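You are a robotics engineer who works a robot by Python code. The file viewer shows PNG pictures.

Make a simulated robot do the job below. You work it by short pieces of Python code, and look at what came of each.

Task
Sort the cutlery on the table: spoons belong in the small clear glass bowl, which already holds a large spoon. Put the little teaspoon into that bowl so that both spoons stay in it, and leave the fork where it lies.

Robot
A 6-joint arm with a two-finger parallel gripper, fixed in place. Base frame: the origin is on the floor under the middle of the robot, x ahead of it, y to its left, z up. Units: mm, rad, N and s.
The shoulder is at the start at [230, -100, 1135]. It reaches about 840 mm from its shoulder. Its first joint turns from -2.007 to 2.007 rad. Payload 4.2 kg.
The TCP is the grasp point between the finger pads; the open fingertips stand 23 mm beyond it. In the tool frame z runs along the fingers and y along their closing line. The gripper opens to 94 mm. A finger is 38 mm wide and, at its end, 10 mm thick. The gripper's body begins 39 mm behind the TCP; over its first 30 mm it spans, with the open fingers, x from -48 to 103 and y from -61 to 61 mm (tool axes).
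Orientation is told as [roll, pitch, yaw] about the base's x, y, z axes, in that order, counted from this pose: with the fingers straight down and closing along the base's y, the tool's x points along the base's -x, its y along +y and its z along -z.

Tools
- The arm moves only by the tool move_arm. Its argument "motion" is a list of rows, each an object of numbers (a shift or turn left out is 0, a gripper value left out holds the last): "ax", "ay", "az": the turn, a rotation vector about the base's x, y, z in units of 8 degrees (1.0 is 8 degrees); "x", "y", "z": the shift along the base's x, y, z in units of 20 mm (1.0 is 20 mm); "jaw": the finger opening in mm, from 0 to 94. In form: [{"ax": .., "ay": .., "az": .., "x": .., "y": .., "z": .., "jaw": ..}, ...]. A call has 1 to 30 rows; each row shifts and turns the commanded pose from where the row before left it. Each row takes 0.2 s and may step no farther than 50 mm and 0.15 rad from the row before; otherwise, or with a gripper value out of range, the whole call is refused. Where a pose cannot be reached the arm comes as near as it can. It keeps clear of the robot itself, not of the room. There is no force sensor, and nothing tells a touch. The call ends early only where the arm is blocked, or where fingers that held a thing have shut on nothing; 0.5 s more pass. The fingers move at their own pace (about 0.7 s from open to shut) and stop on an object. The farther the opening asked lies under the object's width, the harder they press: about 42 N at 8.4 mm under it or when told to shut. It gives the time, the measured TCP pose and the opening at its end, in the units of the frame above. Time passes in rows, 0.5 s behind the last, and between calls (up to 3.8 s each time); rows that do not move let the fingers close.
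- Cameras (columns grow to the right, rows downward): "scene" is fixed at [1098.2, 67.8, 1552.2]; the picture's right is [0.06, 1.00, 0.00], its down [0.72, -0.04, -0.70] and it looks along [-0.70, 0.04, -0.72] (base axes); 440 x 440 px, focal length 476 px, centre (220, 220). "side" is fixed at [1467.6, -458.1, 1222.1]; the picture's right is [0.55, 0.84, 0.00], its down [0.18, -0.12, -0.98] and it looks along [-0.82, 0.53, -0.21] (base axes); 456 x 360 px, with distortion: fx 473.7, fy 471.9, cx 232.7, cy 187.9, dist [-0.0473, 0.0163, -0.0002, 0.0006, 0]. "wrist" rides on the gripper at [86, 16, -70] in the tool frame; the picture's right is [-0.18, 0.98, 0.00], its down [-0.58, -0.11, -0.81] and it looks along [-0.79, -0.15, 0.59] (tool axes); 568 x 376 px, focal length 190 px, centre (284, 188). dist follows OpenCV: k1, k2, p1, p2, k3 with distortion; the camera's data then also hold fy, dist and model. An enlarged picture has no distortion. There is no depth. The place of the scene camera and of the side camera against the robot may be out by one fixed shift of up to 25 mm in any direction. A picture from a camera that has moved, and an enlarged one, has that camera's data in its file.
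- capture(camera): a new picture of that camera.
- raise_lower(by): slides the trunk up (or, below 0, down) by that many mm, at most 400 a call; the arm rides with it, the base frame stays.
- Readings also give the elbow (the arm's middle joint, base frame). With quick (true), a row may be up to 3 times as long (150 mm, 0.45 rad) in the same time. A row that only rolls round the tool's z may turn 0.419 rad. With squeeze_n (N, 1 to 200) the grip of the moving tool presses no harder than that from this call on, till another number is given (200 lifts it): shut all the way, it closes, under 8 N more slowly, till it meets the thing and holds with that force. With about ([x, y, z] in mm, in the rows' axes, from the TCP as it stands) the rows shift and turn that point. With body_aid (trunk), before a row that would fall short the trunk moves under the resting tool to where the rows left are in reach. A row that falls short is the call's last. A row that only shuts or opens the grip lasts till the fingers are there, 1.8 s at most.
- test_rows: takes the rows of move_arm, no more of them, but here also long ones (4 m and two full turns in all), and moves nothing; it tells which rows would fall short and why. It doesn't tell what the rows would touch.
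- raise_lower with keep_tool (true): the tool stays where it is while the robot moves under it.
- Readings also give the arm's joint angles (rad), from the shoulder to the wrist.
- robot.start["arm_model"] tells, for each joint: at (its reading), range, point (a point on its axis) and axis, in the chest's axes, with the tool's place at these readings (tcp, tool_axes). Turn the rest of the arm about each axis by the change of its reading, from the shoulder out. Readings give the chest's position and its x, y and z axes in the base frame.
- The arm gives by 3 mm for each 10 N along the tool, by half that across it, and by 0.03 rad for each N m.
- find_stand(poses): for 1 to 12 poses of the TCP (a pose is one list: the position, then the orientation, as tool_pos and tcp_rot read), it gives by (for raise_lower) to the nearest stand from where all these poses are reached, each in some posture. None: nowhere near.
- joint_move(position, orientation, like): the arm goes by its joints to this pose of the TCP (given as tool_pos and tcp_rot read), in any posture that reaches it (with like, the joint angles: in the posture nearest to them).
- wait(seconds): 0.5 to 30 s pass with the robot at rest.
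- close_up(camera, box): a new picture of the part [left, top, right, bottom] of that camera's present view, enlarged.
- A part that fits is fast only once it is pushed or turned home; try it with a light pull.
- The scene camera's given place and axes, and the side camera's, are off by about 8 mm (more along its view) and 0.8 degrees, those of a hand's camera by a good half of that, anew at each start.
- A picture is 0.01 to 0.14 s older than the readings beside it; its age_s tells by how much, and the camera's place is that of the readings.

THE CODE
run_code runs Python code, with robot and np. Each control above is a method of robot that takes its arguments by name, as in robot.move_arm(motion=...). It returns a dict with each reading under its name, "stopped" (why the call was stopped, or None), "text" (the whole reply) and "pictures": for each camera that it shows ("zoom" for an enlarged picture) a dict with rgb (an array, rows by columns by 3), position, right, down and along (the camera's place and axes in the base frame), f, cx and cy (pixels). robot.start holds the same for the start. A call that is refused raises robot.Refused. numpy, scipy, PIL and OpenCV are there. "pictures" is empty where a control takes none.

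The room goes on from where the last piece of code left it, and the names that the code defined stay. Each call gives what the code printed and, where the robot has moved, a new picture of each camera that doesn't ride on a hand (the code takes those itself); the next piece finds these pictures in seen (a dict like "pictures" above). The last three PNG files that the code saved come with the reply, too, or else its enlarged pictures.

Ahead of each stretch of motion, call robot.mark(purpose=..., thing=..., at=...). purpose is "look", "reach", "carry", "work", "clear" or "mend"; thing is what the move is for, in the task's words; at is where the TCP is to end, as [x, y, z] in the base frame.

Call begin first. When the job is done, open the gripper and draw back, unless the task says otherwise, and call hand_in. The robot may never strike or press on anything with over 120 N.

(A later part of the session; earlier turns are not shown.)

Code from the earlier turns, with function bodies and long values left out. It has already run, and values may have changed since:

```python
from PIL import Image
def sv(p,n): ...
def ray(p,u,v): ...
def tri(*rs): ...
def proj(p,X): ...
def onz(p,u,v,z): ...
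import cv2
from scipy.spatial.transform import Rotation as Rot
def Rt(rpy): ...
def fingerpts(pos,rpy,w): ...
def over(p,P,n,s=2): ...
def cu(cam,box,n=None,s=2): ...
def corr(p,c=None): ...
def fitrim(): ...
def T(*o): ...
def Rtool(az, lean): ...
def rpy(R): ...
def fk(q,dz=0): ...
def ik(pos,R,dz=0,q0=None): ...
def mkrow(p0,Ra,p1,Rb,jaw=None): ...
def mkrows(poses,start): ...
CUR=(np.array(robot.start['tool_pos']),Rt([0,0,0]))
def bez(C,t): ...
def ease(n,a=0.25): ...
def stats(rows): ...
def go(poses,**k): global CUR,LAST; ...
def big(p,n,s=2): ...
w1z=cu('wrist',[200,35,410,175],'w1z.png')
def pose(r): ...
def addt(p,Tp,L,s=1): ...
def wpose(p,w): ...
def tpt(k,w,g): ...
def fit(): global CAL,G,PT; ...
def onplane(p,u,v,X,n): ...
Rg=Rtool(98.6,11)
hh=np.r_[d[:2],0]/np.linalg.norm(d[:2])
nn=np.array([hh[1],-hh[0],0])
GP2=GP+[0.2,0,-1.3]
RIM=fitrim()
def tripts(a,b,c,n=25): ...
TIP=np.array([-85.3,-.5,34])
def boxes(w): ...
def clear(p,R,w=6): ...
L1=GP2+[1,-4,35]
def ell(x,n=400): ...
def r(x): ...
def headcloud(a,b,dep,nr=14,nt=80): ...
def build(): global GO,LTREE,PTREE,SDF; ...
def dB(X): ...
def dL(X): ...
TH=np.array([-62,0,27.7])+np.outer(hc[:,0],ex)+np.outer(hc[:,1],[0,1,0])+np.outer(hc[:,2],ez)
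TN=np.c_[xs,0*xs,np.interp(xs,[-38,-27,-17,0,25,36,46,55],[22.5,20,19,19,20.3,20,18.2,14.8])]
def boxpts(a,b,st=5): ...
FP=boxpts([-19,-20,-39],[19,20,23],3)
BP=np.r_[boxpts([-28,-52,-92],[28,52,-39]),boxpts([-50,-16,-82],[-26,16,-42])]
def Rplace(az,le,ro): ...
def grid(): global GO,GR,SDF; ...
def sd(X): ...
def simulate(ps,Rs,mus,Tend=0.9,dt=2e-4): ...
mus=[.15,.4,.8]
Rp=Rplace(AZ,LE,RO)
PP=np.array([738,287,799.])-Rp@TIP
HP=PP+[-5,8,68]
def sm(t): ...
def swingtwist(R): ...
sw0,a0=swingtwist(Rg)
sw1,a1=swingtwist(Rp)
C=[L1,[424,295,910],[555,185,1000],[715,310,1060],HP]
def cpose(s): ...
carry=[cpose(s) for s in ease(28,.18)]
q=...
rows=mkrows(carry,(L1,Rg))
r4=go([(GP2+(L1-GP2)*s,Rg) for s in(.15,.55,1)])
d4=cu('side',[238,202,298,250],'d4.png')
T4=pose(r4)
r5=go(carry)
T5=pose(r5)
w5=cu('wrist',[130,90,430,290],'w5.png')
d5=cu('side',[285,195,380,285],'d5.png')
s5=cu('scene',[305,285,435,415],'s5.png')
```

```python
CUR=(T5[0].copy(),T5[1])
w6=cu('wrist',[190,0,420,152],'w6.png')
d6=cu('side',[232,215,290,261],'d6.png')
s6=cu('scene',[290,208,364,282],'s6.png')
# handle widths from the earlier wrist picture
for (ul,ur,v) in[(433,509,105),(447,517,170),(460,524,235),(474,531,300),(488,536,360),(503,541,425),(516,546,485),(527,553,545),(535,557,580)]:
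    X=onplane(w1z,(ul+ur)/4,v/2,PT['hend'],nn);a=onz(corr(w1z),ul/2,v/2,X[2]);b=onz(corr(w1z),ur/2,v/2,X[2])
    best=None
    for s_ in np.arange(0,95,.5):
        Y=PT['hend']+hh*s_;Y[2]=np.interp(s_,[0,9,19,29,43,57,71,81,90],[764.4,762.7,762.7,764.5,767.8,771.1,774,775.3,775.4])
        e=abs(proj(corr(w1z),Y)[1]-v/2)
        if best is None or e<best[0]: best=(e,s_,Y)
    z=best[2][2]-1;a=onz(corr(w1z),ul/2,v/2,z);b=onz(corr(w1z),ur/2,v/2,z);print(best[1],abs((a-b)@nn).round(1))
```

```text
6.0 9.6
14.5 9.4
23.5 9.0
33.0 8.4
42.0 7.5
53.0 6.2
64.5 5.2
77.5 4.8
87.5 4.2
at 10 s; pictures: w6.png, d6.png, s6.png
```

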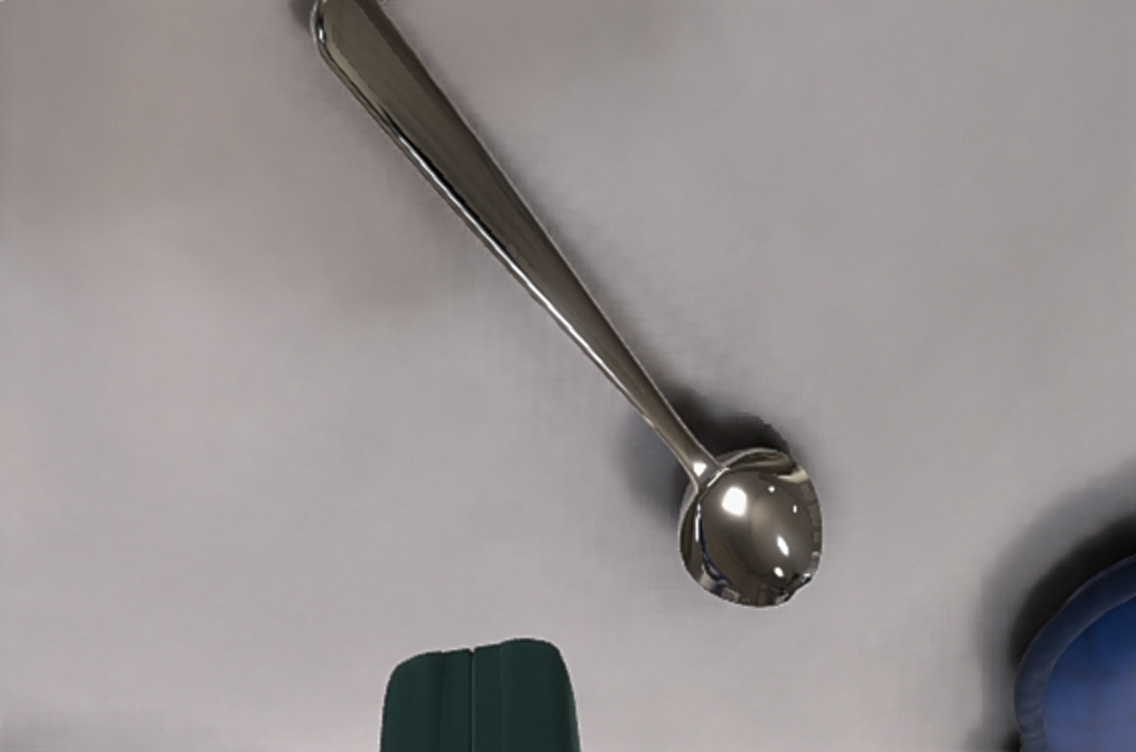

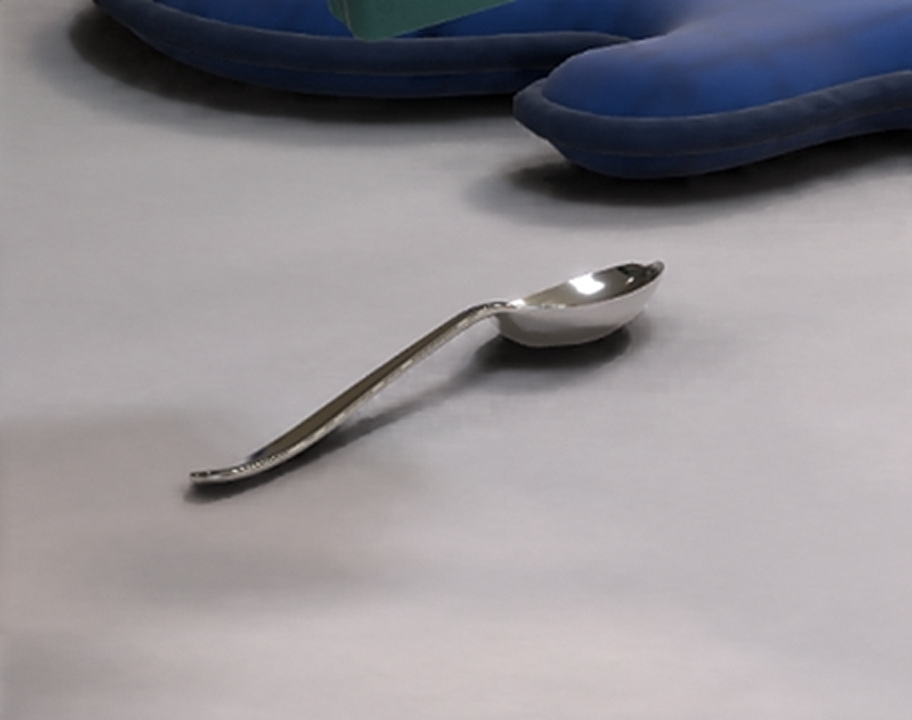

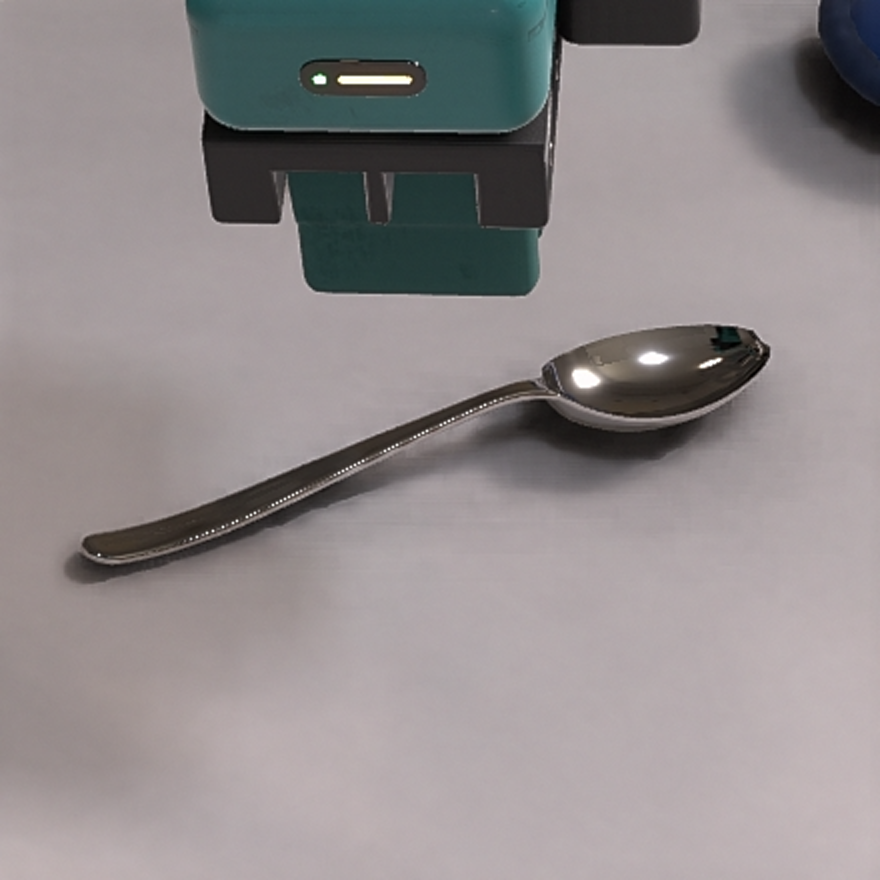

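```python
he=T((s6,41,273),(d6,95,237.5));ne=T((s6,271,193.5),(d6,252,153.5),(w6,354.5,237));ti=T((s6,384,174),(d6,331.5,132),(w6,397,298))
print(he,ne,ti)
he,ne,ti=he[0],ne[0],ti[0]
d=ti-he;print(np.linalg.norm(d),np.degrees(np.arctan2(d[1],d[0])));d=ne-he;AZ2=np.degrees(np.arctan2(d[1],d[0]));print(AZ2)
h2=np.r_[d[:2],0]/np.linalg.norm(d[:2]);n2=np.array([h2[1],-h2[0],0])
for u,v in[(230,472),(270,453),(320,418),(370,382),(420,346),(460,320),(490,307)]:
    X=onplane(d6,u/2,v/2,he,n2);print(round((X-he)@h2,1),X[2].round(1),2*proj(corr(s6),X),2*proj(corr(w6),X))
print(onplane(d6,565/2,347/2,he,n2))
print(robot.capture(camera='scene')['text'])
```

```text
(array([426.5 , 262.5 , 765.15]), [0.3, 0.3]) (array([400.34, 352.61, 774.1 ]), [0.5, 0.4, 0.3]) (array([390.42, 398.51, 771.83]), [0.9, 0.8, 0.5])
140.8724718074637 104.85449130228893
106.18244023150714
11.2 762.9 [134.37 538.  ] [391.01  54.55]
22.9 763.4 [192.45 520.19] [450.54 130.45]
37.8 766.3 [267.15 489.83] [518.49 222.49]
52.8 769.5 [342.92 458.37] [579.31 305.34]
68.1 772.7 [419.67 426.51] [633.97 379.78]
80.5 774.7 [481.36 402.75] [673.22 432.11]
90.0 774.9 [527.01 389.5 ] [699.11 464.04]
[394.55 372.59 760.67]
taken
at 10 s; pictures: none, as the robot has not moved
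```

```python
def go(poses,**k):
    global CUR,LAST
    rows=mkrows(poses,CUR);stats(rows)
    LAST=robot.move_arm(motion=rows,**k);print(LAST['text'])
    CUR=(np.array(poses[-1][0],float),poses[-1][1]) if not LAST['stopped'] else pose(LAST)[:2]
    print('cmd',CUR[0],np.round(rpy(CUR[1]),3).tolist())
    return LAST
def slerp(Ra,Rb,s): return Rot.from_rotvec(Rot.from_matrix(Rb@Ra.T).as_rotvec()*s).as_matrix()@Ra
Rg=Rtool(106.1,8)
gc=he+h2*68.5;gc[2]=764.6
GP=gc-Rg[:,2]*23;print(GP,(ti-GP)@Rg)
# check the release pose with this grip
TIP2=(ti-GP)@Rg
Rp2=Rplace(-75,-44,-5);PP2=np.array([738,287,799.])-Rp2@TIP2
print(ik(PP2,Rp2,0,[-.5,1.3,1,-.8,.5,2.4]),dB(PP2+FP@Rp2.T).min(),dL(PP2+FP@Rp2.T).min(),dL(PP2+BP@Rp2.T).min(),dB(PP2+BP@Rp2.T).min())
p0,Ra=CUR
Cc=[p0,GP-Rg[:,2]*60,GP-Rg[:,2]*35,GP]
poses=[(bez(Cc,s),slerp(Ra,Rg,min(1,s/.74)),26) for s in[.07,.22,.39,.56,.72,.86,.95,1]]
robot.mark(purpose='mend',thing='little teaspoon',at=GP.tolist())
r7=go(poses)
w7=cu('wrist',[170,10,430,210],'w7.png')
s7=cu('scene',[290,208,364,282],'s7.png')
d7=cu('side',[232,215,290,261],'d7.png')
```

```text
[408.29 325.21 787.38] [-72.48  -3.16  25.88]
(array([-0.43,  1.42,  0.84, -0.83,  0.43,  2.31]), np.float64(2.1427137142077996e-13)) 9.575129252076309 28.999906850887946 16.543200454218088 23.9876927018164
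8 15.619291547776895 0.12929459516382438
time: 12.4
tool_pos: [408.3, 326.1, 788.7]
tcp_rot: [0.009, -0.137, 1.853]
gripper_width: 26.0
joint angles: [-1.121, 1.124, 0.0, 1.765, -0.098, 0.154, -0.714]
elbow: [374.0, 199.5, 1253.6]
joints allow a turn about the tool's z of: [3.665, -2.269]
trunk travel left (down, up): [-730.0, 260.0]
chest position: [229.8, 0.2, 1134.5]
chest axes: [[1.0, 0.0, 0.0], [0.0, 1.0, 0.0], [0.0, 0.0, 1.0]]
cmd [408.29 325.21 787.38] [0.0, -0.14, 1.852]
at 12 s; pictures: scene, side, w7.png, s7.png, d7.png
```

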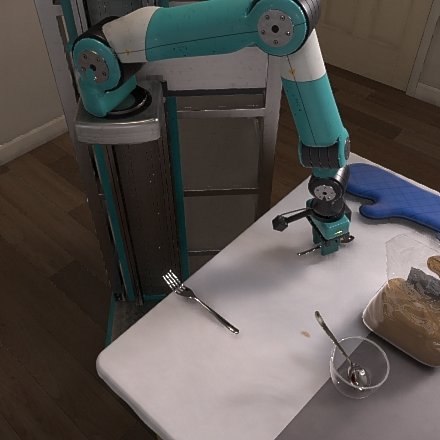

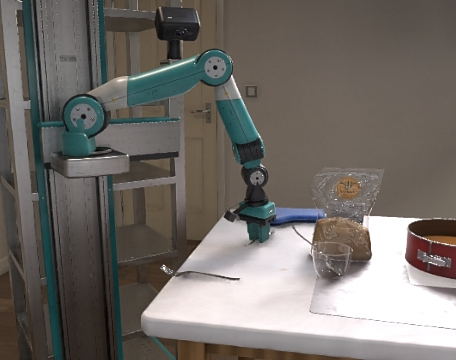

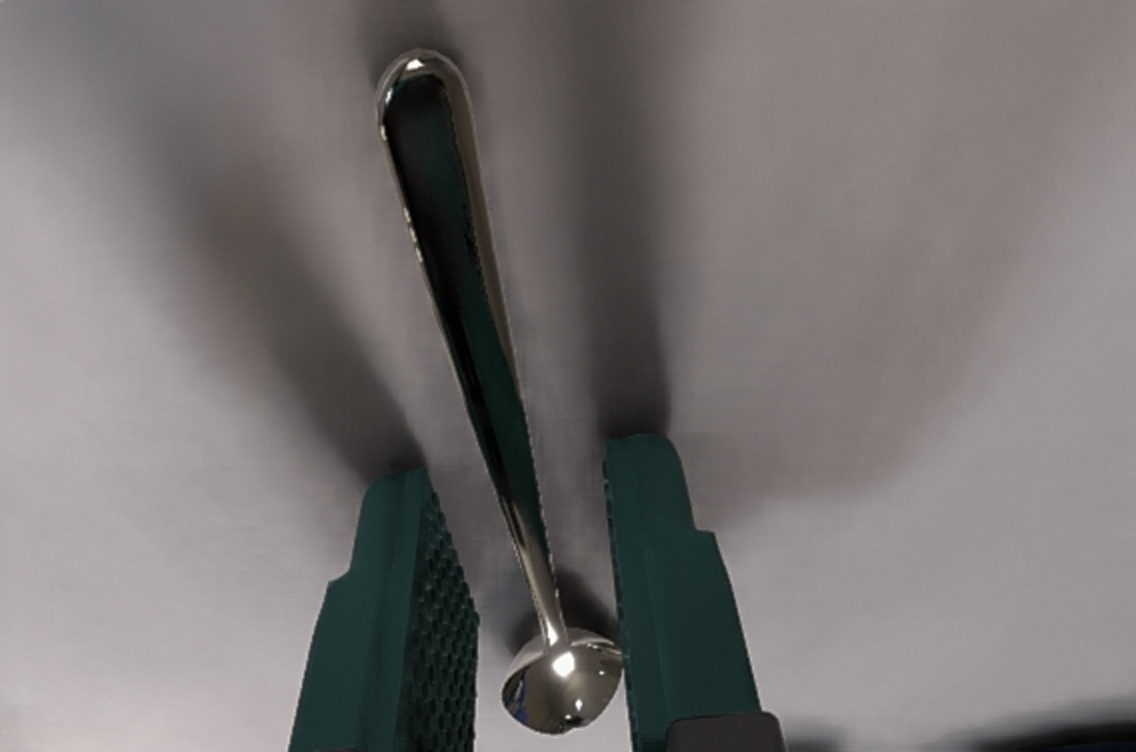

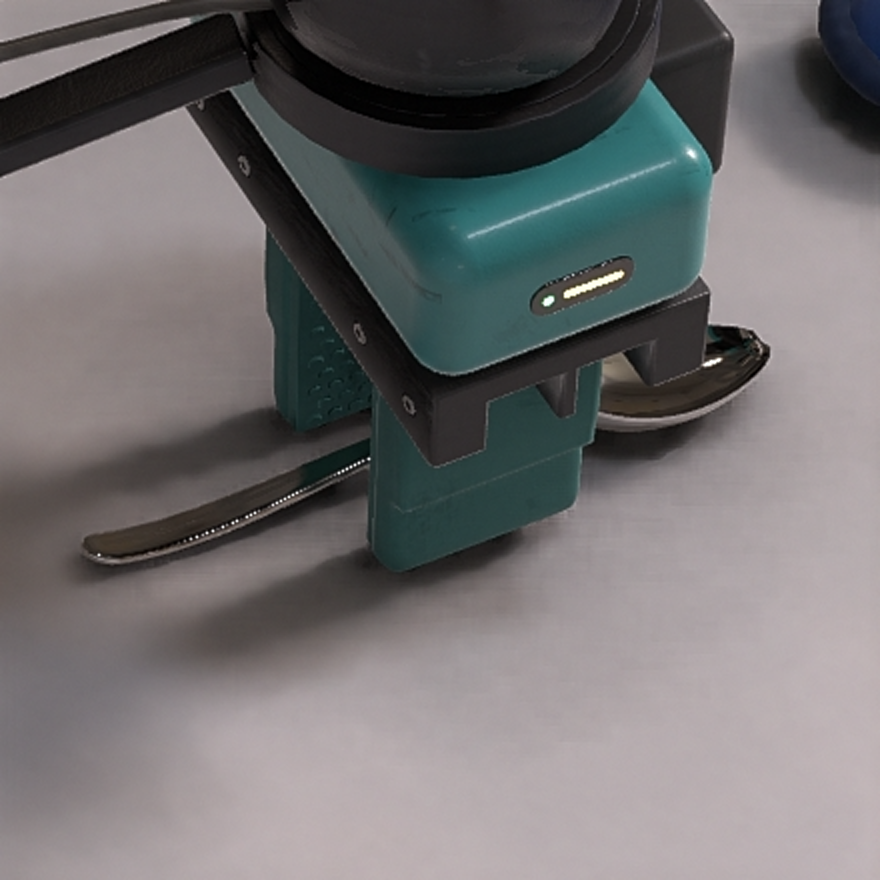

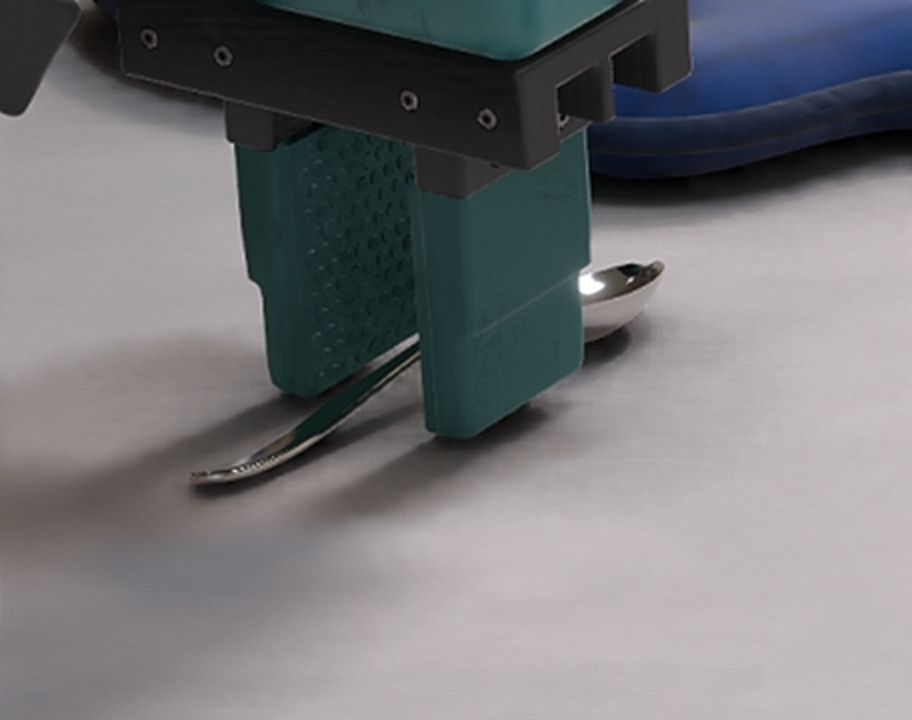

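```python
GP2=GP+[0.2,0,-1.2]
robot.mark(purpose='mend',thing='little teaspoon',at=GP2.tolist())
r8=go([(GP2,Rg,20),(GP2,Rg,0)],squeeze_n=15)
w8=cu('wrist',[170,10,430,210],'w8.png')
s8=cu('scene',[290,208,364,282],'s8.png')
d8=cu('side',[232,215,290,261],'d8.png')
```

```text
2 1.216552506059687 2.2686983232976716e-17
time: 14.1
tool_pos: [409.3, 326.6, 787.8]
tcp_rot: [0.0, -0.137, 1.855]
gripper_width: 5.9
joint angles: [-1.122, 1.122, 0.0, 1.768, -0.093, 0.148, -0.714]
elbow: [374.0, 199.5, 1253.6]
joints allow a turn about the tool's z of: [3.665, -2.269]
trunk travel left (down, up): [-730.0, 260.0]
chest position: [229.7, 0.1, 1134.5]
chest axes: [[1.0, -0.0001, 0.0001], [0.0001, 1.0, 0.0001], [-0.0001, -0.0001, 1.0]]
cmd [408.49 325.21 786.18] [0.0, -0.14, 1.852]
at 14 s; pictures: scene, side, w8.png, s8.png, d8.png
```

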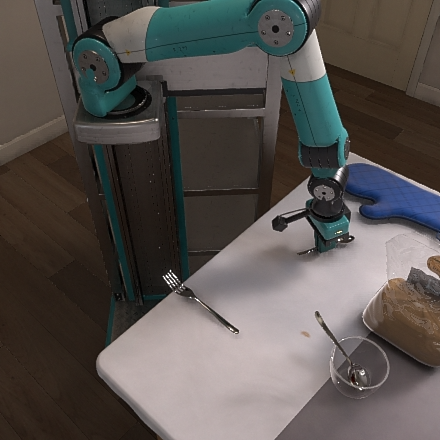

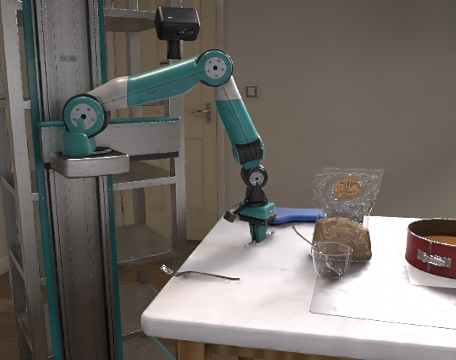

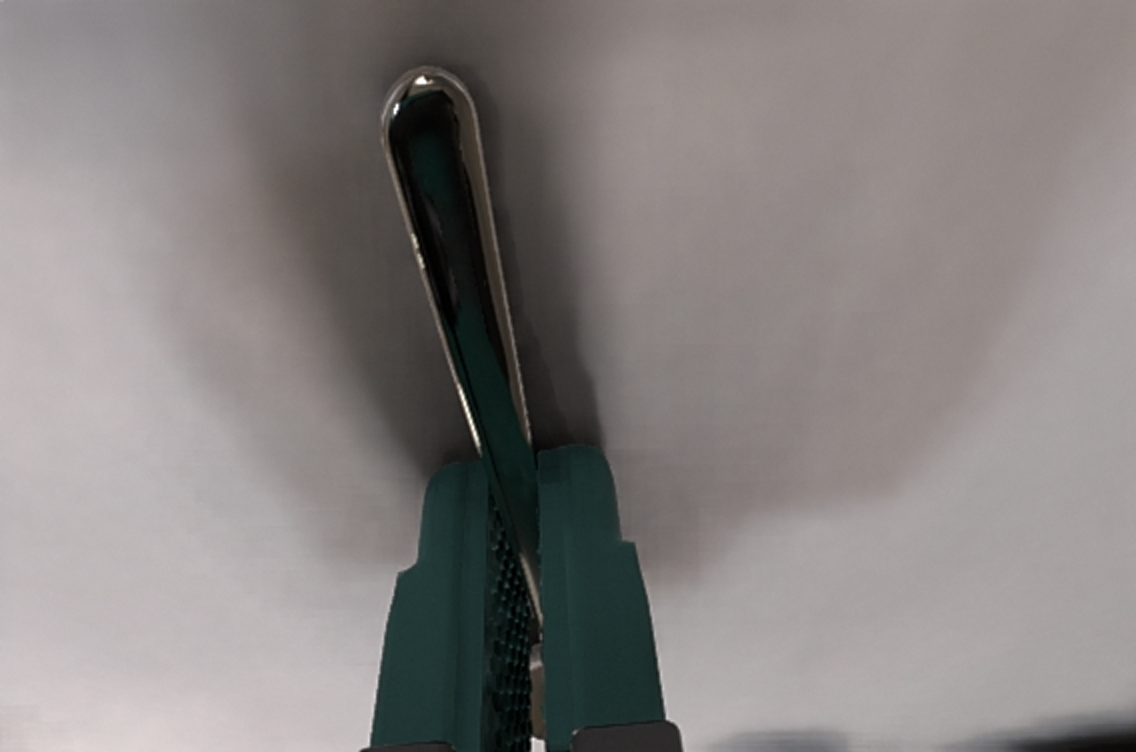

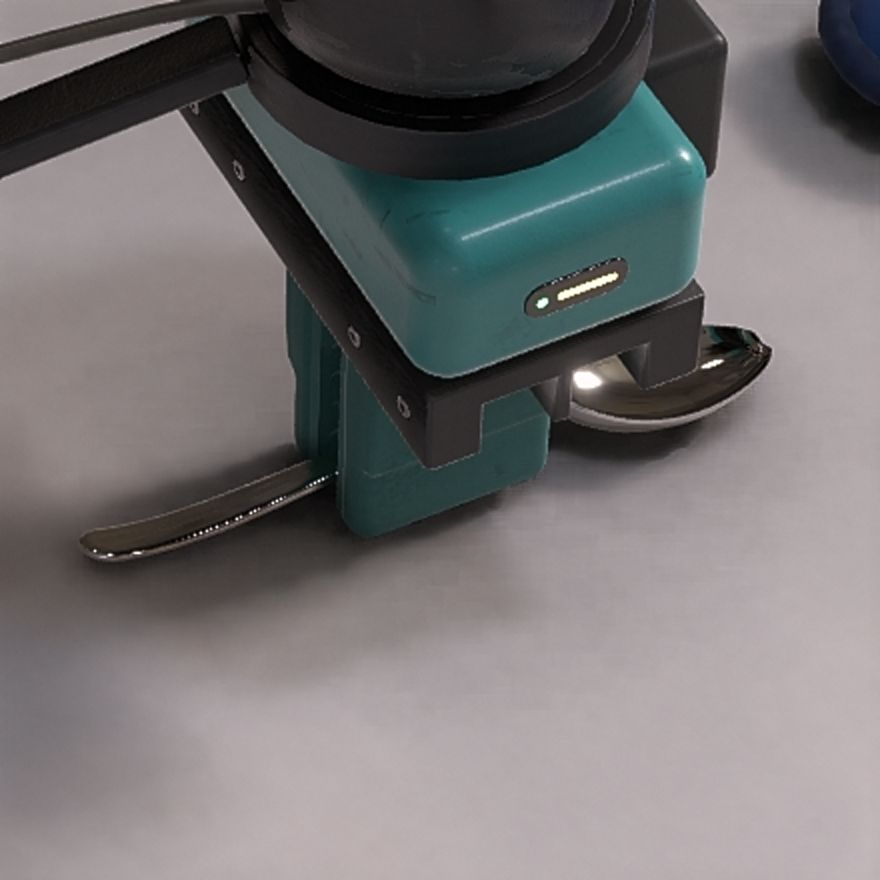

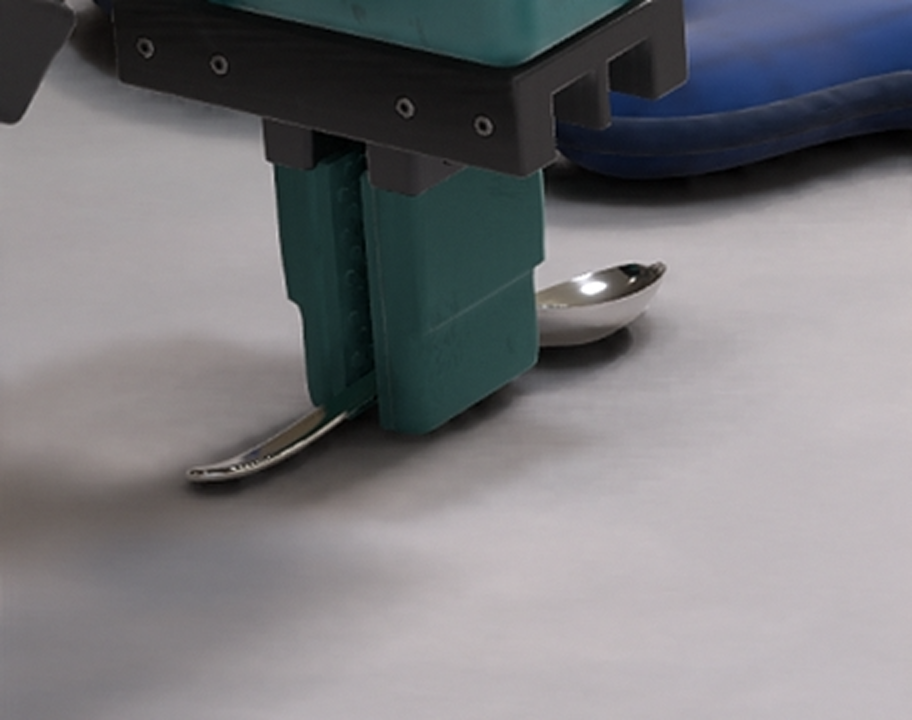

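```python
L1=GP2+[0.5,-2,16]
robot.mark(purpose='mend',thing='little teaspoon',at=L1.tolist())
r9=go([(GP2+(L1-GP2)*s,Rg) for s in(.2,.65,1)])
wa=cu('wrist',[170,10,430,210]);da=cu('side',[232,212,290,258])
rw=robot.wait(seconds=2.5);print(rw['gripper_width'],rw['stopped'])
wb=cu('wrist',[170,10,430,210]);db_=cu('side',[232,212,290,258])
Image.fromarray(cv2.resize(np.hstack([p['rgb'][:,160:360] for p in(w8,wa,wb)]),None,fx=2,fy=2,interpolation=cv2.INTER_CUBIC)).save('a.png')
big(da,'b.png');big(db_,'c.png')
```

```text
3 7.2595196122056915 0.0
time: 15.2
tool_pos: [408.7, 323.1, 800.8]
tcp_rot: [0.0, -0.137, 1.855]
gripper_width: 5.9
joint angles: [-1.121, 1.08, 0.0, 1.801, -0.093, 0.157, -0.714]
elbow: [373.2, 194.3, 1267.0]
joints allow a turn about the tool's z of: [3.665, -2.269]
trunk travel left (down, up): [-730.0, 260.0]
chest position: [229.9, 0.2, 1134.4]
chest axes: [[1.0, 0.0, 0.0], [0.0, 1.0, 0.0], [0.0, 0.0, 1.0]]
cmd [408.99 323.21 802.18] [0.0, -0.14, 1.852]
5.9 None
at 18 s; pictures: scene, side, a.png, b.png, c.png
```

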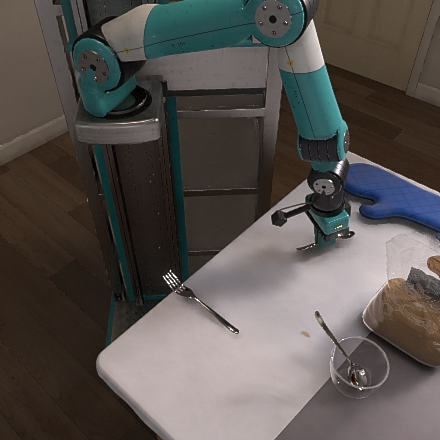

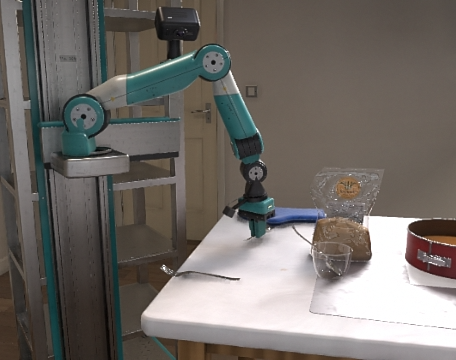

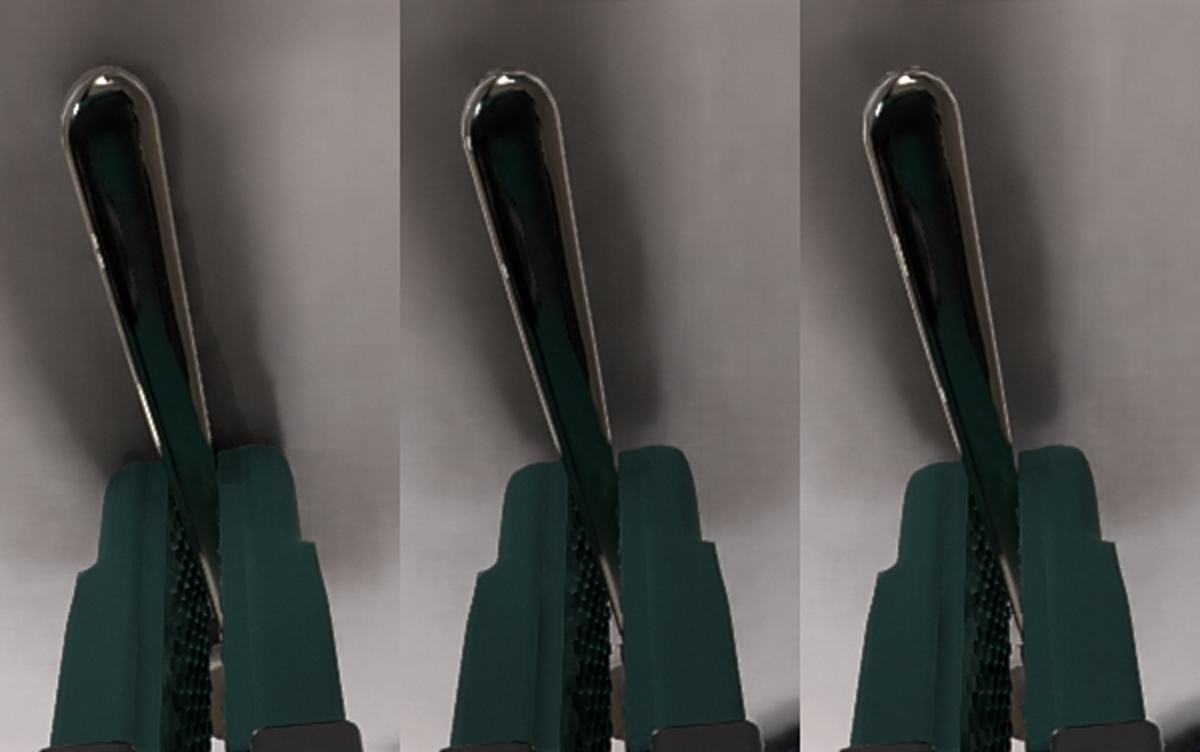

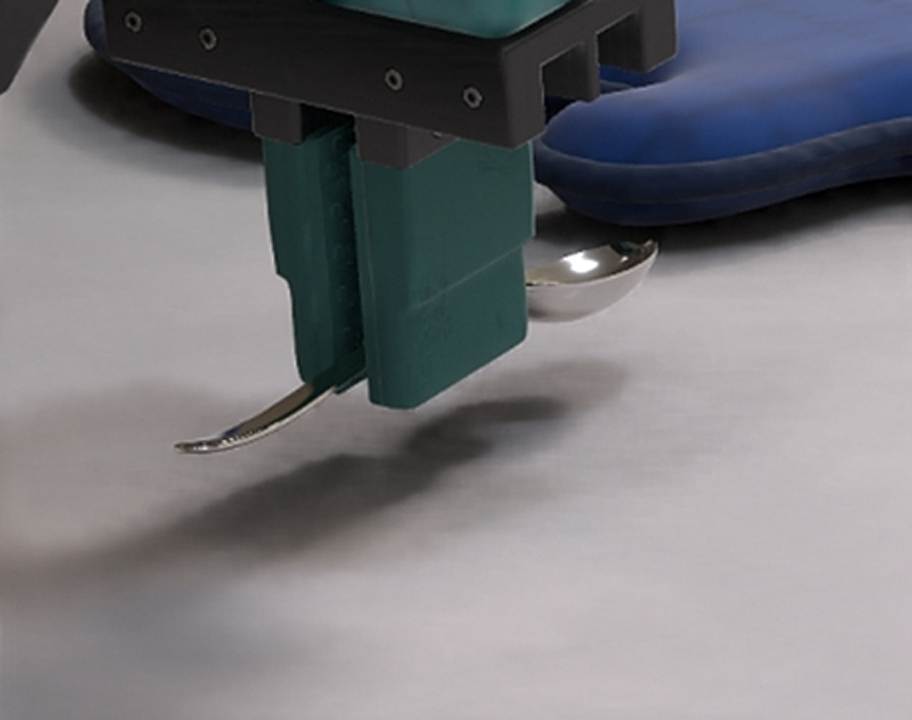

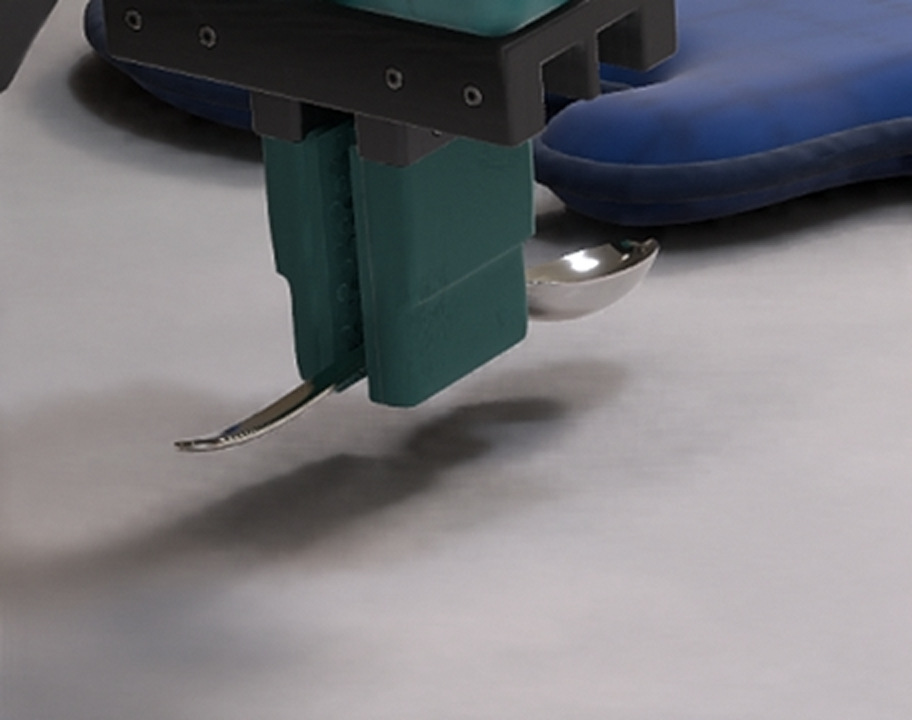

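```python
T8=(np.array([408.7,325.4,786.8]),Rg)
he8=T((s8,40,271),(d8,93.5,236),(w8,212,33));ti8=T((s8,385.5,175),(d8,333,132.5));print(he8,ti8)
print('screws',2*proj(corr(d8),T8[0]+np.array([tpt(('s',1,k),6,G) for k in(-2,2)])@Rg.T),2*proj(corr(s8),T8[0]+np.array([tpt(('s',1,k),6,G) for k in(-2,1)])@Rg.T))
HE=(he8[0]-T8[0])@Rg;TIP2=(ti8[0]-T8[0])@Rg;print(HE,TIP2)
a=TIP-np.array([55,0,14]);b=TIP2-HE;a/=np.linalg.norm(a);b/=np.linalg.norm(b)
Ral=Rot.from_rotvec(np.cross(a,b)).as_matrix()
for sg in(1,-1):
    Rr=Rot.from_rotvec(b*np.radians(12*sg)).as_matrix()@Ral
    if (Rr@[0,0,-1])[1]>0: break   # face leans to tool +y
TH=(TH-TIP)@Rr.T+TIP2;TN=(TN-TIP)@Rr.T+TIP2;TS=np.r_[TH,TN];TIP=TIP2;print(TN[-1],TN[0])
cands=[]
for az,ro in((276,0),(282,0),(285,-5),(290,-6)):
  for le in(-40,-46):
    R=Rplace(az,le,ro)
    for txy in((734,285),(738,287),(742,290)):
        for tz in np.arange(776,815,1.):
            p=np.r_[txy,tz]-R@TIP
            if sd(p+TS@R.T)[0].min()>3 and sd(p+FP@R.T)[0].min()>4: break
        else: continue
        q,e=ik(p,R,0,[-.5,1.3,1,-.8,.5,2.4])
        if e<.1 and q[2]>.62:
            cands.append((az,ro,le,txy,tz,p,R,dL(p+BP@R.T).min().round(),dB(p+FP@R.T).min().round(),q[2].round(2)))
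X,Tt,He=simulate([c[5] for c in cands for m in mus],[c[6] for c in cands for m in mus],[m for a in cands for m in mus],Tend=1.0)
for k,c in enumerate(cands):
    print(k,c[:5],*c[7:],' | '.join('r%3.0f z%4.0f tip %s'%(np.linalg.norm(X[j,:2]-RIM[:2]),X[j,2],Tt[j].round().astype(int)) for j in range(3*k,3*k+3)))
```

```text
(array([426.51, 262.08, 766.05]), [0.2, 0.5, 0.4]) (array([392.35, 398.02, 772.49]), [0.6, 0.6])
screws [[480.22 131.54]
 [145.03  49.95]] [[399.08 410.08]
 [237.91 172.14]]
[68.02  0.45 11.39] [-71.59  -4.43  24.51]
[68.37  0.25 12.36] [-23.85  -1.44  15.47]
0 (276, 0, -40, (734, 285), np.float64(800.0)) 22.0 4.0 0.83 r 30 z 822 tip [749 293 776] | r 31 z 822 tip [751 299 775] | r 33 z 824 tip [750 299 775]
1 (276, 0, -40, (738, 287), np.float64(807.0)) 30.0 4.0 0.79 r 26 z 822 tip [745 284 778] | r 30 z 822 tip [748 292 774] | r 30 z 822 tip [748 290 777]
2 (276, 0, -40, (742, 290), np.float64(810.0)) 36.0 5.0 0.73 r 32 z 822 tip [751 304 774] | r 36 z 826 tip [749 295 780] | r 36 z 827 tip [750 292 784]
3 (276, 0, -46, (734, 285), np.float64(798.0)) 17.0 8.0 0.85 r 26 z 822 tip [745 284 778] | r 26 z 822 tip [745 283 779] | r 33 z 824 tip [749 296 776]
4 (276, 0, -46, (738, 287), np.float64(800.0)) 22.0 4.0 0.8 r 26 z 821 tip [745 284 778] | r 26 z 822 tip [745 283 779] | r 26 z 822 tip [744 283 779]
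5 (276, 0, -46, (742, 290), np.float64(806.0)) 29.0 5.0 0.75 r 26 z 821 tip [750 292 777] | r 30 z 823 tip [747 288 777] | r 33 z 824 tip [748 292 778]
6 (282, 0, -40, (734, 285), np.float64(800.0)) 21.0 6.0 0.69 r 28 z 821 tip [752 297 779] | r 32 z 824 tip [751 300 777] | r 32 z 825 tip [752 292 786]
7 (282, 0, -46, (734, 285), np.float64(798.0)) 18.0 10.0 0.67 r 26 z 821 tip [750 293 777] | r 26 z 822 tip [747 285 780] | r 33 z 824 tip [751 299 778]
8 (285, -5, -40, (734, 285), np.float64(800.0)) 16.0 9.0 0.88 r 26 z 821 tip [750 293 777] | r 26 z 821 tip [750 292 777] | r 31 z 823 tip [751 305 774]
9 (285, -5, -40, (738, 287), np.float64(799.0)) 18.0 5.0 0.83 r 26 z 822 tip [750 289 779] | r 26 z 822 tip [748 286 781] | r 33 z 824 tip [751 302 777]
10 (285, -5, -40, (742, 290), np.float64(806.0)) 26.0 4.0 0.79 r 27 z 821 tip [750 292 776] | r 30 z 822 tip [751 295 778] | r 35 z 825 tip [751 298 780]
11 (285, -5, -46, (734, 285), np.float64(798.0)) 12.0 12.0 0.87 r 26 z 821 tip [750 293 777] | r 26 z 822 tip [750 288 779] | r 30 z 822 tip [751 297 778]
12 (285, -5, -46, (738, 287), np.float64(797.0)) 15.0 8.0 0.81 r 26 z 821 tip [750 293 776] | r 27 z 821 tip [749 292 776] | r 33 z 824 tip [751 298 779]
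13 (285, -5, -46, (742, 290), np.float64(799.0)) 19.0 4.0 0.75 r 26 z 821 tip [750 293 777] | r 26 z 822 tip [748 287 779] | r 27 z 822 tip [748 287 779]
14 (290, -6, -40, (734, 285), np.float64(800.0)) 14.0 11.0 0.84 r 26 z 821 tip [751 293 777] | r 26 z 821 tip [751 294 777] | r 33 z 823 tip [750 311 774]
15 (290, -6, -40, (738, 287), np.float64(799.0)) 16.0 7.0 0.78 r 26 z 821 tip [750 293 776] | r 30 z 822 tip [751 300 776] | r 32 z 823 tip [751 304 776]
16 (290, -6, -40, (742, 290), np.float64(801.0)) 21.0 4.0 0.71 r 30 z 822 tip [751 297 778] | r 30 z 822 tip [751 295 778] | r 30 z 822 tip [751 294 779]
17 (290, -6, -46, (734, 285), np.float64(799.0)) 13.0 15.0 0.79 r 22 z 822 tip [749 285 781] | r 21 z 823 tip [747 282 785] | r 21 z 823 tip [747 282 785]
18 (290, -6, -46, (738, 287), np.float64(797.0)) 15.0 10.0 0.72 r 26 z 821 tip [750 293 777] | r 30 z 822 tip [751 298 776] | r 33 z 824 tip [751 305 776]
19 (290, -6, -46, (742, 290), np.float64(795.0)) 17.0 5.0 0.63 r 26 z 821 tip [750 293 777] | r 26 z 822 tip [749 288 779] | r 26 z 822 tip [749 288 779]
at 18 s; pictures: none, as the robot has not moved
```

```python
def boxes(w): return {'fing':([-19,-w/2-13,-39],[19,w/2+13,23]),'body':([-28,-52,-92],[28,52,-39]),'box':([-50,-16,-82],[-26,16,-42]),'cam':([20,-10,-110],[105,42,-55]),'wrist':([-42,-50,-225],[42,50,-92]),'head':([-73,-18,12],[-24,12,30]),'handle':([19,-5,9],[69,5,22])}
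Rp=Rplace(-74,-45,-4);PP=np.array([738,287,799.])-Rp@TIP;HP=PP+[-5,8,68]
sw0,a0=swingtwist(Rg);sw1,a1=swingtwist(Rp)
C=[L1,[450,270,830],[535,190,975],[710,305,1060],HP]
q=np.array([-1.1,1.1,1.75,-.1,.1,-.6])
SS=0.3
sA=ease(11,.25)*SS;sB=SS+(1-SS)*ease(23,.2)
cA=[cpose(s) for s in sA];cB=[cpose(s) for s in sB]
for p,R in cA+cB+[(PP,Rp)]:
    q,e=ik(p,R,0,q);print(p.round(),(p+R@TIP).round(),q,round(e),clear(p,R))
stats(mkrows(cA+cB,CUR))
print(robot.test_rows(motion=mkrows(cA[1::2]+cB+[(PP,Rp)],CUR))['text'])
```

```text
[410. 322. 803.] [395. 395. 789.] [-1.11  1.08  1.81 -0.09  0.15 -0.7 ] 0 {'bag': ('body', 104), 'LS': ('wrist', 186), 'rim': ('body', 210)}
[414. 317. 806.] [403. 391. 791.] [-1.1   1.07  1.82 -0.1   0.15 -0.65] 0 {'bag': ('body', 101), 'LS': ('wrist', 183), 'rim': ('body', 208)}
[420. 310. 811.] [417. 385. 797.] [-1.08  1.05  1.85 -0.1   0.14 -0.56] 0 {'bag': ('body', 97), 'LS': ('wrist', 179), 'rim': ('body', 205)}
[427. 302. 819.] [432. 377. 805.] [-1.05  1.02  1.88 -0.11  0.13 -0.48] 0 {'bag': ('wrist', 93), 'LS': ('body', 174), 'rim': ('body', 199)}
[436. 294. 827.] [449. 368. 814.] [-1.02  1.    1.91 -0.12  0.12 -0.39] 0 {'bag': ('wrist', 91), 'LS': ('body', 168), 'rim': ('body', 189)}
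[445. 287. 837.] [466. 358. 824.] [-0.99  0.97  1.93 -0.14  0.12 -0.31] 0 {'bag': ('head', 79), 'LS': ('body', 158), 'rim': ('body', 180)}
[455. 280. 848.] [484. 349. 835.] [-0.95  0.94  1.95 -0.15  0.12 -0.23] 0 {'bag': ('head', 70), 'LS': ('body', 144), 'rim': ('body', 173)}
[465. 273. 860.] [502. 339. 847.] [-0.91  0.91  1.97 -0.17  0.13 -0.14] 0 {'bag': ('head', 64), 'LS': ('body', 131), 'rim': ('head', 167)}
[476. 268. 871.] [518. 330. 858.] [-0.88  0.88  1.97 -0.19  0.14 -0.07] 0 {'bag': ('head', 63), 'LS': ('body', 120), 'rim': ('head', 151)}
[482. 266. 878.] [528. 324. 864.] [-0.85  0.87  1.98 -0.2   0.15 -0.02] 0 {'bag': ('head', 61), 'LS': ('body', 115), 'rim': ('head', 142)}
[485. 265. 880.] [531. 323. 866.] [-0.85  0.86  1.98 -0.2   0.16 -0.01] 0 {'bag': ('head', 60), 'LS': ('body', 113), 'rim': ('head', 139)}
[486. 264. 881.] [534. 322. 867.] [-0.84  0.86  1.98 -0.2   0.16  0.  ] 0 {'bag': ('head', 59), 'LS': ('body', 112), 'rim': ('head', 137)}
[490. 263. 886.] [540. 318. 872.] [-0.83  0.85  1.97 -0.21  0.17  0.03] 0 {'bag': ('head', 57), 'LS': ('body', 110), 'rim': ('head', 131)}
[498. 261. 893.] [550. 313. 878.] [-0.81  0.83  1.97 -0.22  0.18  0.08] 0 {'bag': ('head', 55), 'LS': ('body', 106), 'rim': ('head', 123)}
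[508. 258. 903.] [565. 306. 887.] [-0.78  0.82  1.96 -0.24  0.2   0.15] 0 {'bag': ('head', 53), 'LS': ('head', 95), 'rim': ('head', 113)}
[522. 256. 916.] [584. 297. 899.] [-0.74  0.8   1.94 -0.27  0.24  0.25] 0 {'bag': ('head', 54), 'LS': ('head', 77), 'rim': ('head', 103)}
[537. 255. 928.] [602. 289. 909.] [-0.7   0.78  1.92 -0.3   0.27  0.35] 0 {'bag': ('head', 63), 'LS': ('head', 61), 'rim': ('head', 96)}
[553. 255. 940.] [620. 282. 919.] [-0.66  0.77  1.88 -0.33  0.31  0.46] 0 {'bag': ('head', 77), 'LS': ('head', 49), 'rim': ('head', 93)}
[569. 256. 952.] [638. 276. 927.] [-0.63  0.77  1.84 -0.37  0.35  0.58] 0 {'bag': ('head', 85), 'LS': ('head', 42), 'rim': ('head', 92)}
[585. 259. 962.] [654. 272. 935.] [-0.6   0.78  1.79 -0.4   0.38  0.7 ] 0 {'bag': ('fing', 87), 'LS': ('head', 44), 'rim': ('head', 93)}
[601. 263. 971.] [670. 268. 940.] [-0.58  0.79  1.73 -0.44  0.42  0.83] 0 {'bag': ('fing', 83), 'LS': ('head', 48), 'rim': ('head', 95)}
[617. 267. 979.] [685. 266. 944.] [-0.55  0.81  1.66 -0.49  0.45  0.96] 0 {'bag': ('fing', 83), 'LS': ('head', 54), 'rim': ('head', 97)}
[633. 273. 985.] [698. 265. 946.] [-0.53  0.83  1.59 -0.53  0.48  1.1 ] 0 {'bag': ('handle', 74), 'LS': ('head', 60), 'rim': ('head', 98)}
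[648. 279. 989.] [709. 265. 946.] [-0.51  0.87  1.51 -0.57  0.5   1.25] 0 {'bag': ('handle', 67), 'LS': ('head', 67), 'rim': ('head', 97)}
[663. 285. 991.] [719. 267. 944.] [-0.49  0.91  1.43 -0.62  0.52  1.4 ] 0 {'bag': ('handle', 62), 'LS': ('head', 72), 'rim': ('head', 95)}
[677. 292. 990.] [728. 269. 939.] [-0.48  0.95  1.35 -0.67  0.54  1.55] 0 {'bag': ('handle', 61), 'LS': ('head', 77), 'rim': ('head', 90)}
[690. 300. 988.] [734. 273. 933.] [-0.47  1.01  1.26 -0.71  0.55  1.7 ] 0 {'bag': ('handle', 63), 'LS': ('head', 79), 'rim': ('head', 84)}
[701. 307. 982.] [738. 277. 923.] [-0.46  1.06  1.18 -0.76  0.55  1.86] 0 {'bag': ('handle', 68), 'LS': ('head', 76), 'rim': ('head', 76)}
[711. 314. 974.] [740. 282. 912.] [-0.45  1.12  1.09 -0.8   0.54  2.01] 0 {'bag': ('handle', 75), 'LS': ('head', 70), 'rim': ('head', 67)}
[718. 320. 963.] [740. 287. 898.] [-0.44  1.19  1.01 -0.84  0.53  2.15] 0 {'bag': ('handle', 81), 'LS': ('head', 61), 'rim': ('head', 56)}
[723. 324. 952.] [738. 290. 885.] [-0.44  1.24  0.95 -0.87  0.52  2.26] 0 {'bag': ('handle', 86), 'LS': ('head', 52), 'rim': ('head', 46)}
[725. 326. 943.] [736. 293. 876.] [-0.43  1.27  0.91 -0.88  0.51  2.33] 0 {'bag': ('handle', 87), 'LS': ('head', 45), 'rim': ('head', 37)}
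[726. 327. 937.] [734. 295. 869.] [-0.43  1.3   0.88 -0.89  0.5   2.37] 0 {'bag': ('handle', 88), 'LS': ('head', 39), 'rim': ('head', 32)}
[726. 328. 935.] [733. 295. 867.] [-0.43  1.3   0.88 -0.9   0.5   2.39] 0 {'bag': ('handle', 88), 'LS': ('head', 38), 'rim': ('head', 31)}
[731. 320. 867.] [738. 287. 799.] [-0.42  1.47  0.74 -0.89  0.48  2.35] 0 {'bag': ('handle', 84), 'LS': ('head', 5), 'rim': ('fing', 12)}
34 19.71340757551681 0.1250588950449785
every row is in reach
at 18 s; pictures: scene, side
```

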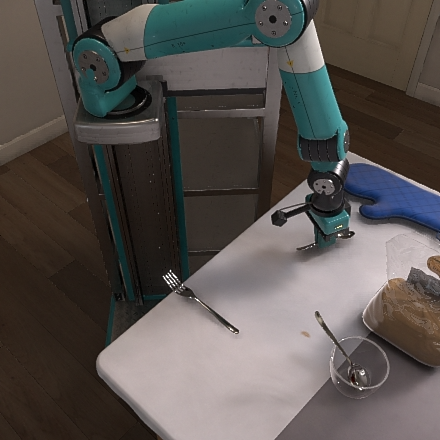

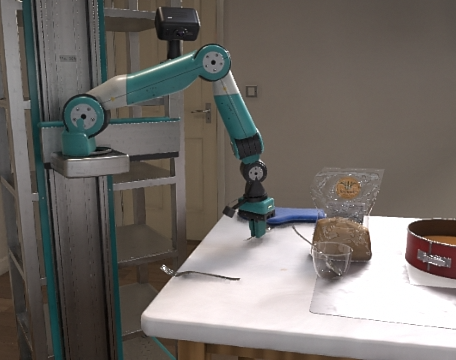

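```python
robot.mark(purpose='carry',thing='little teaspoon',at=PP.tolist())
r10=go(cA)
wc=cu('wrist',[170,10,430,210])
Image.fromarray(cv2.resize(np.hstack([p['rgb'][:,160:360] for p in(wb,wc)]),None,fx=2,fy=2,interpolation=cv2.INTER_CUBIC)).save('a.png')
```

```text
11 17.02596440164934 0.11609611125820726
time: 20.2
tool_pos: [484.9, 264.3, 878.5]
tcp_rot: [0.2, -0.155, 0.886]
gripper_width: 5.9
joint angles: [-0.843, 0.866, 0.0, 1.976, -0.208, 0.15, -0.012]
elbow: [420.9, 117.9, 1330.9]
joints allow a turn about the tool's z of: [2.967, -2.967]
trunk travel left (down, up): [-730.0, 260.0]
chest position: [229.9, 0.2, 1134.4]
chest axes: [[1.0, 0.0, -0.0001], [0.0, 1.0, 0.0], [0.0001, 0.0, 1.0]]
cmd [484.54 264.72 879.93] [0.194, -0.152, 0.885]
at 20 s; pictures: scene, side, a.png
```

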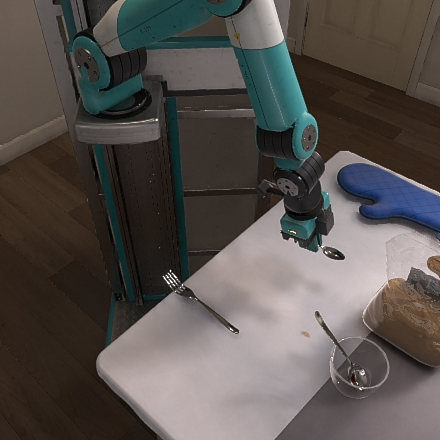

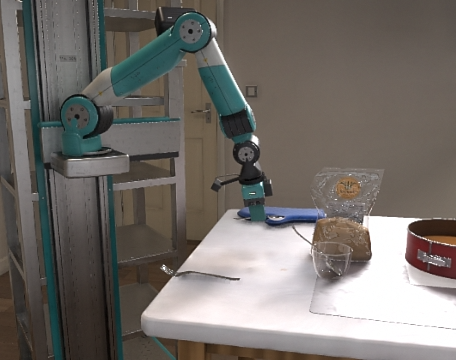

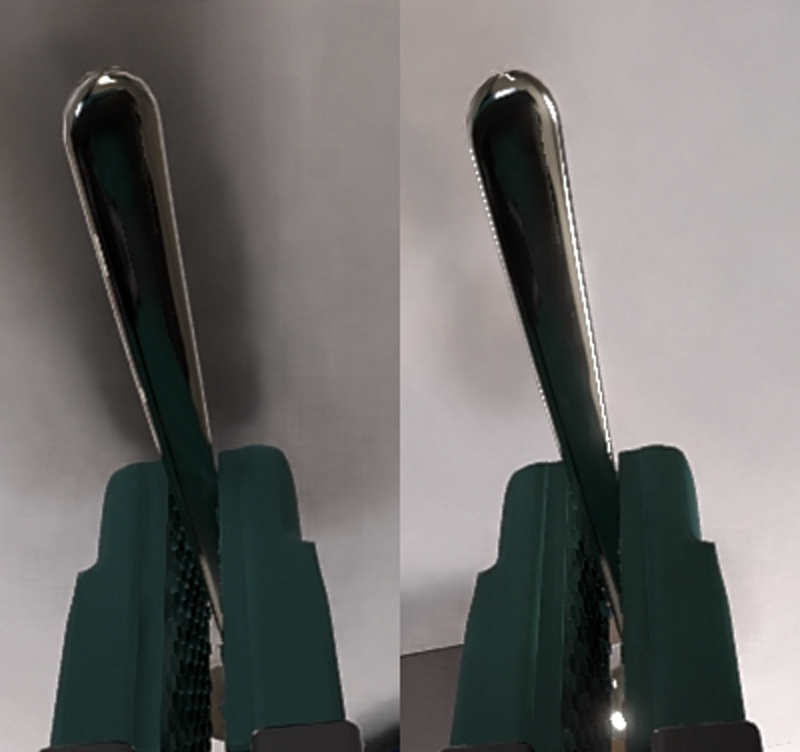

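```python
robot.mark(purpose='carry',thing='little teaspoon',at=PP.tolist())
r11=go(cB)
T11=pose(r11)
w11=cu('wrist',[130,90,430,290],'w11.png')
d11=cu('side',[285,195,380,285],'d11.png')
s11=cu('scene',[305,285,435,415],'s11.png')
for p in(d11,s11,w11):print(2*proj(corr(p),T11[0]+np.array([TIP,HE])@T11[1].T))
```

```text
23 19.71340757551681 0.1250588950449785
time: 25.2
tool_pos: [727.5, 327.0, 934.5]
tcp_rot: [0.076, 0.781, -1.289]
gripper_width: 5.9
joint angles: [-0.433, 1.3, 0.0, 0.887, -0.888, 0.492, 2.377]
elbow: [544.9, 45.1, 1192.7]
joints allow a turn about the tool's z of: [0.524, -5.236]
trunk travel left (down, up): [-730.0, 260.0]
chest position: [229.9, 0.2, 1134.4]
chest axes: [[1.0, 0.0, -0.0001], [0.0, 1.0, 0.0], [0.0001, 0.0, 1.0]]
cmd [726.48 327.58 935.13] [0.07, 0.785, -1.292]
[[453.25 352.99]
 [630.83 -59.65]]
[[354.95 501.73]
 [836.5  139.1 ]]
[[ 645.3   442.56]
 [ 523.54 -242.43]]
at 25 s; pictures: scene, side, w11.png, d11.png, s11.png
```

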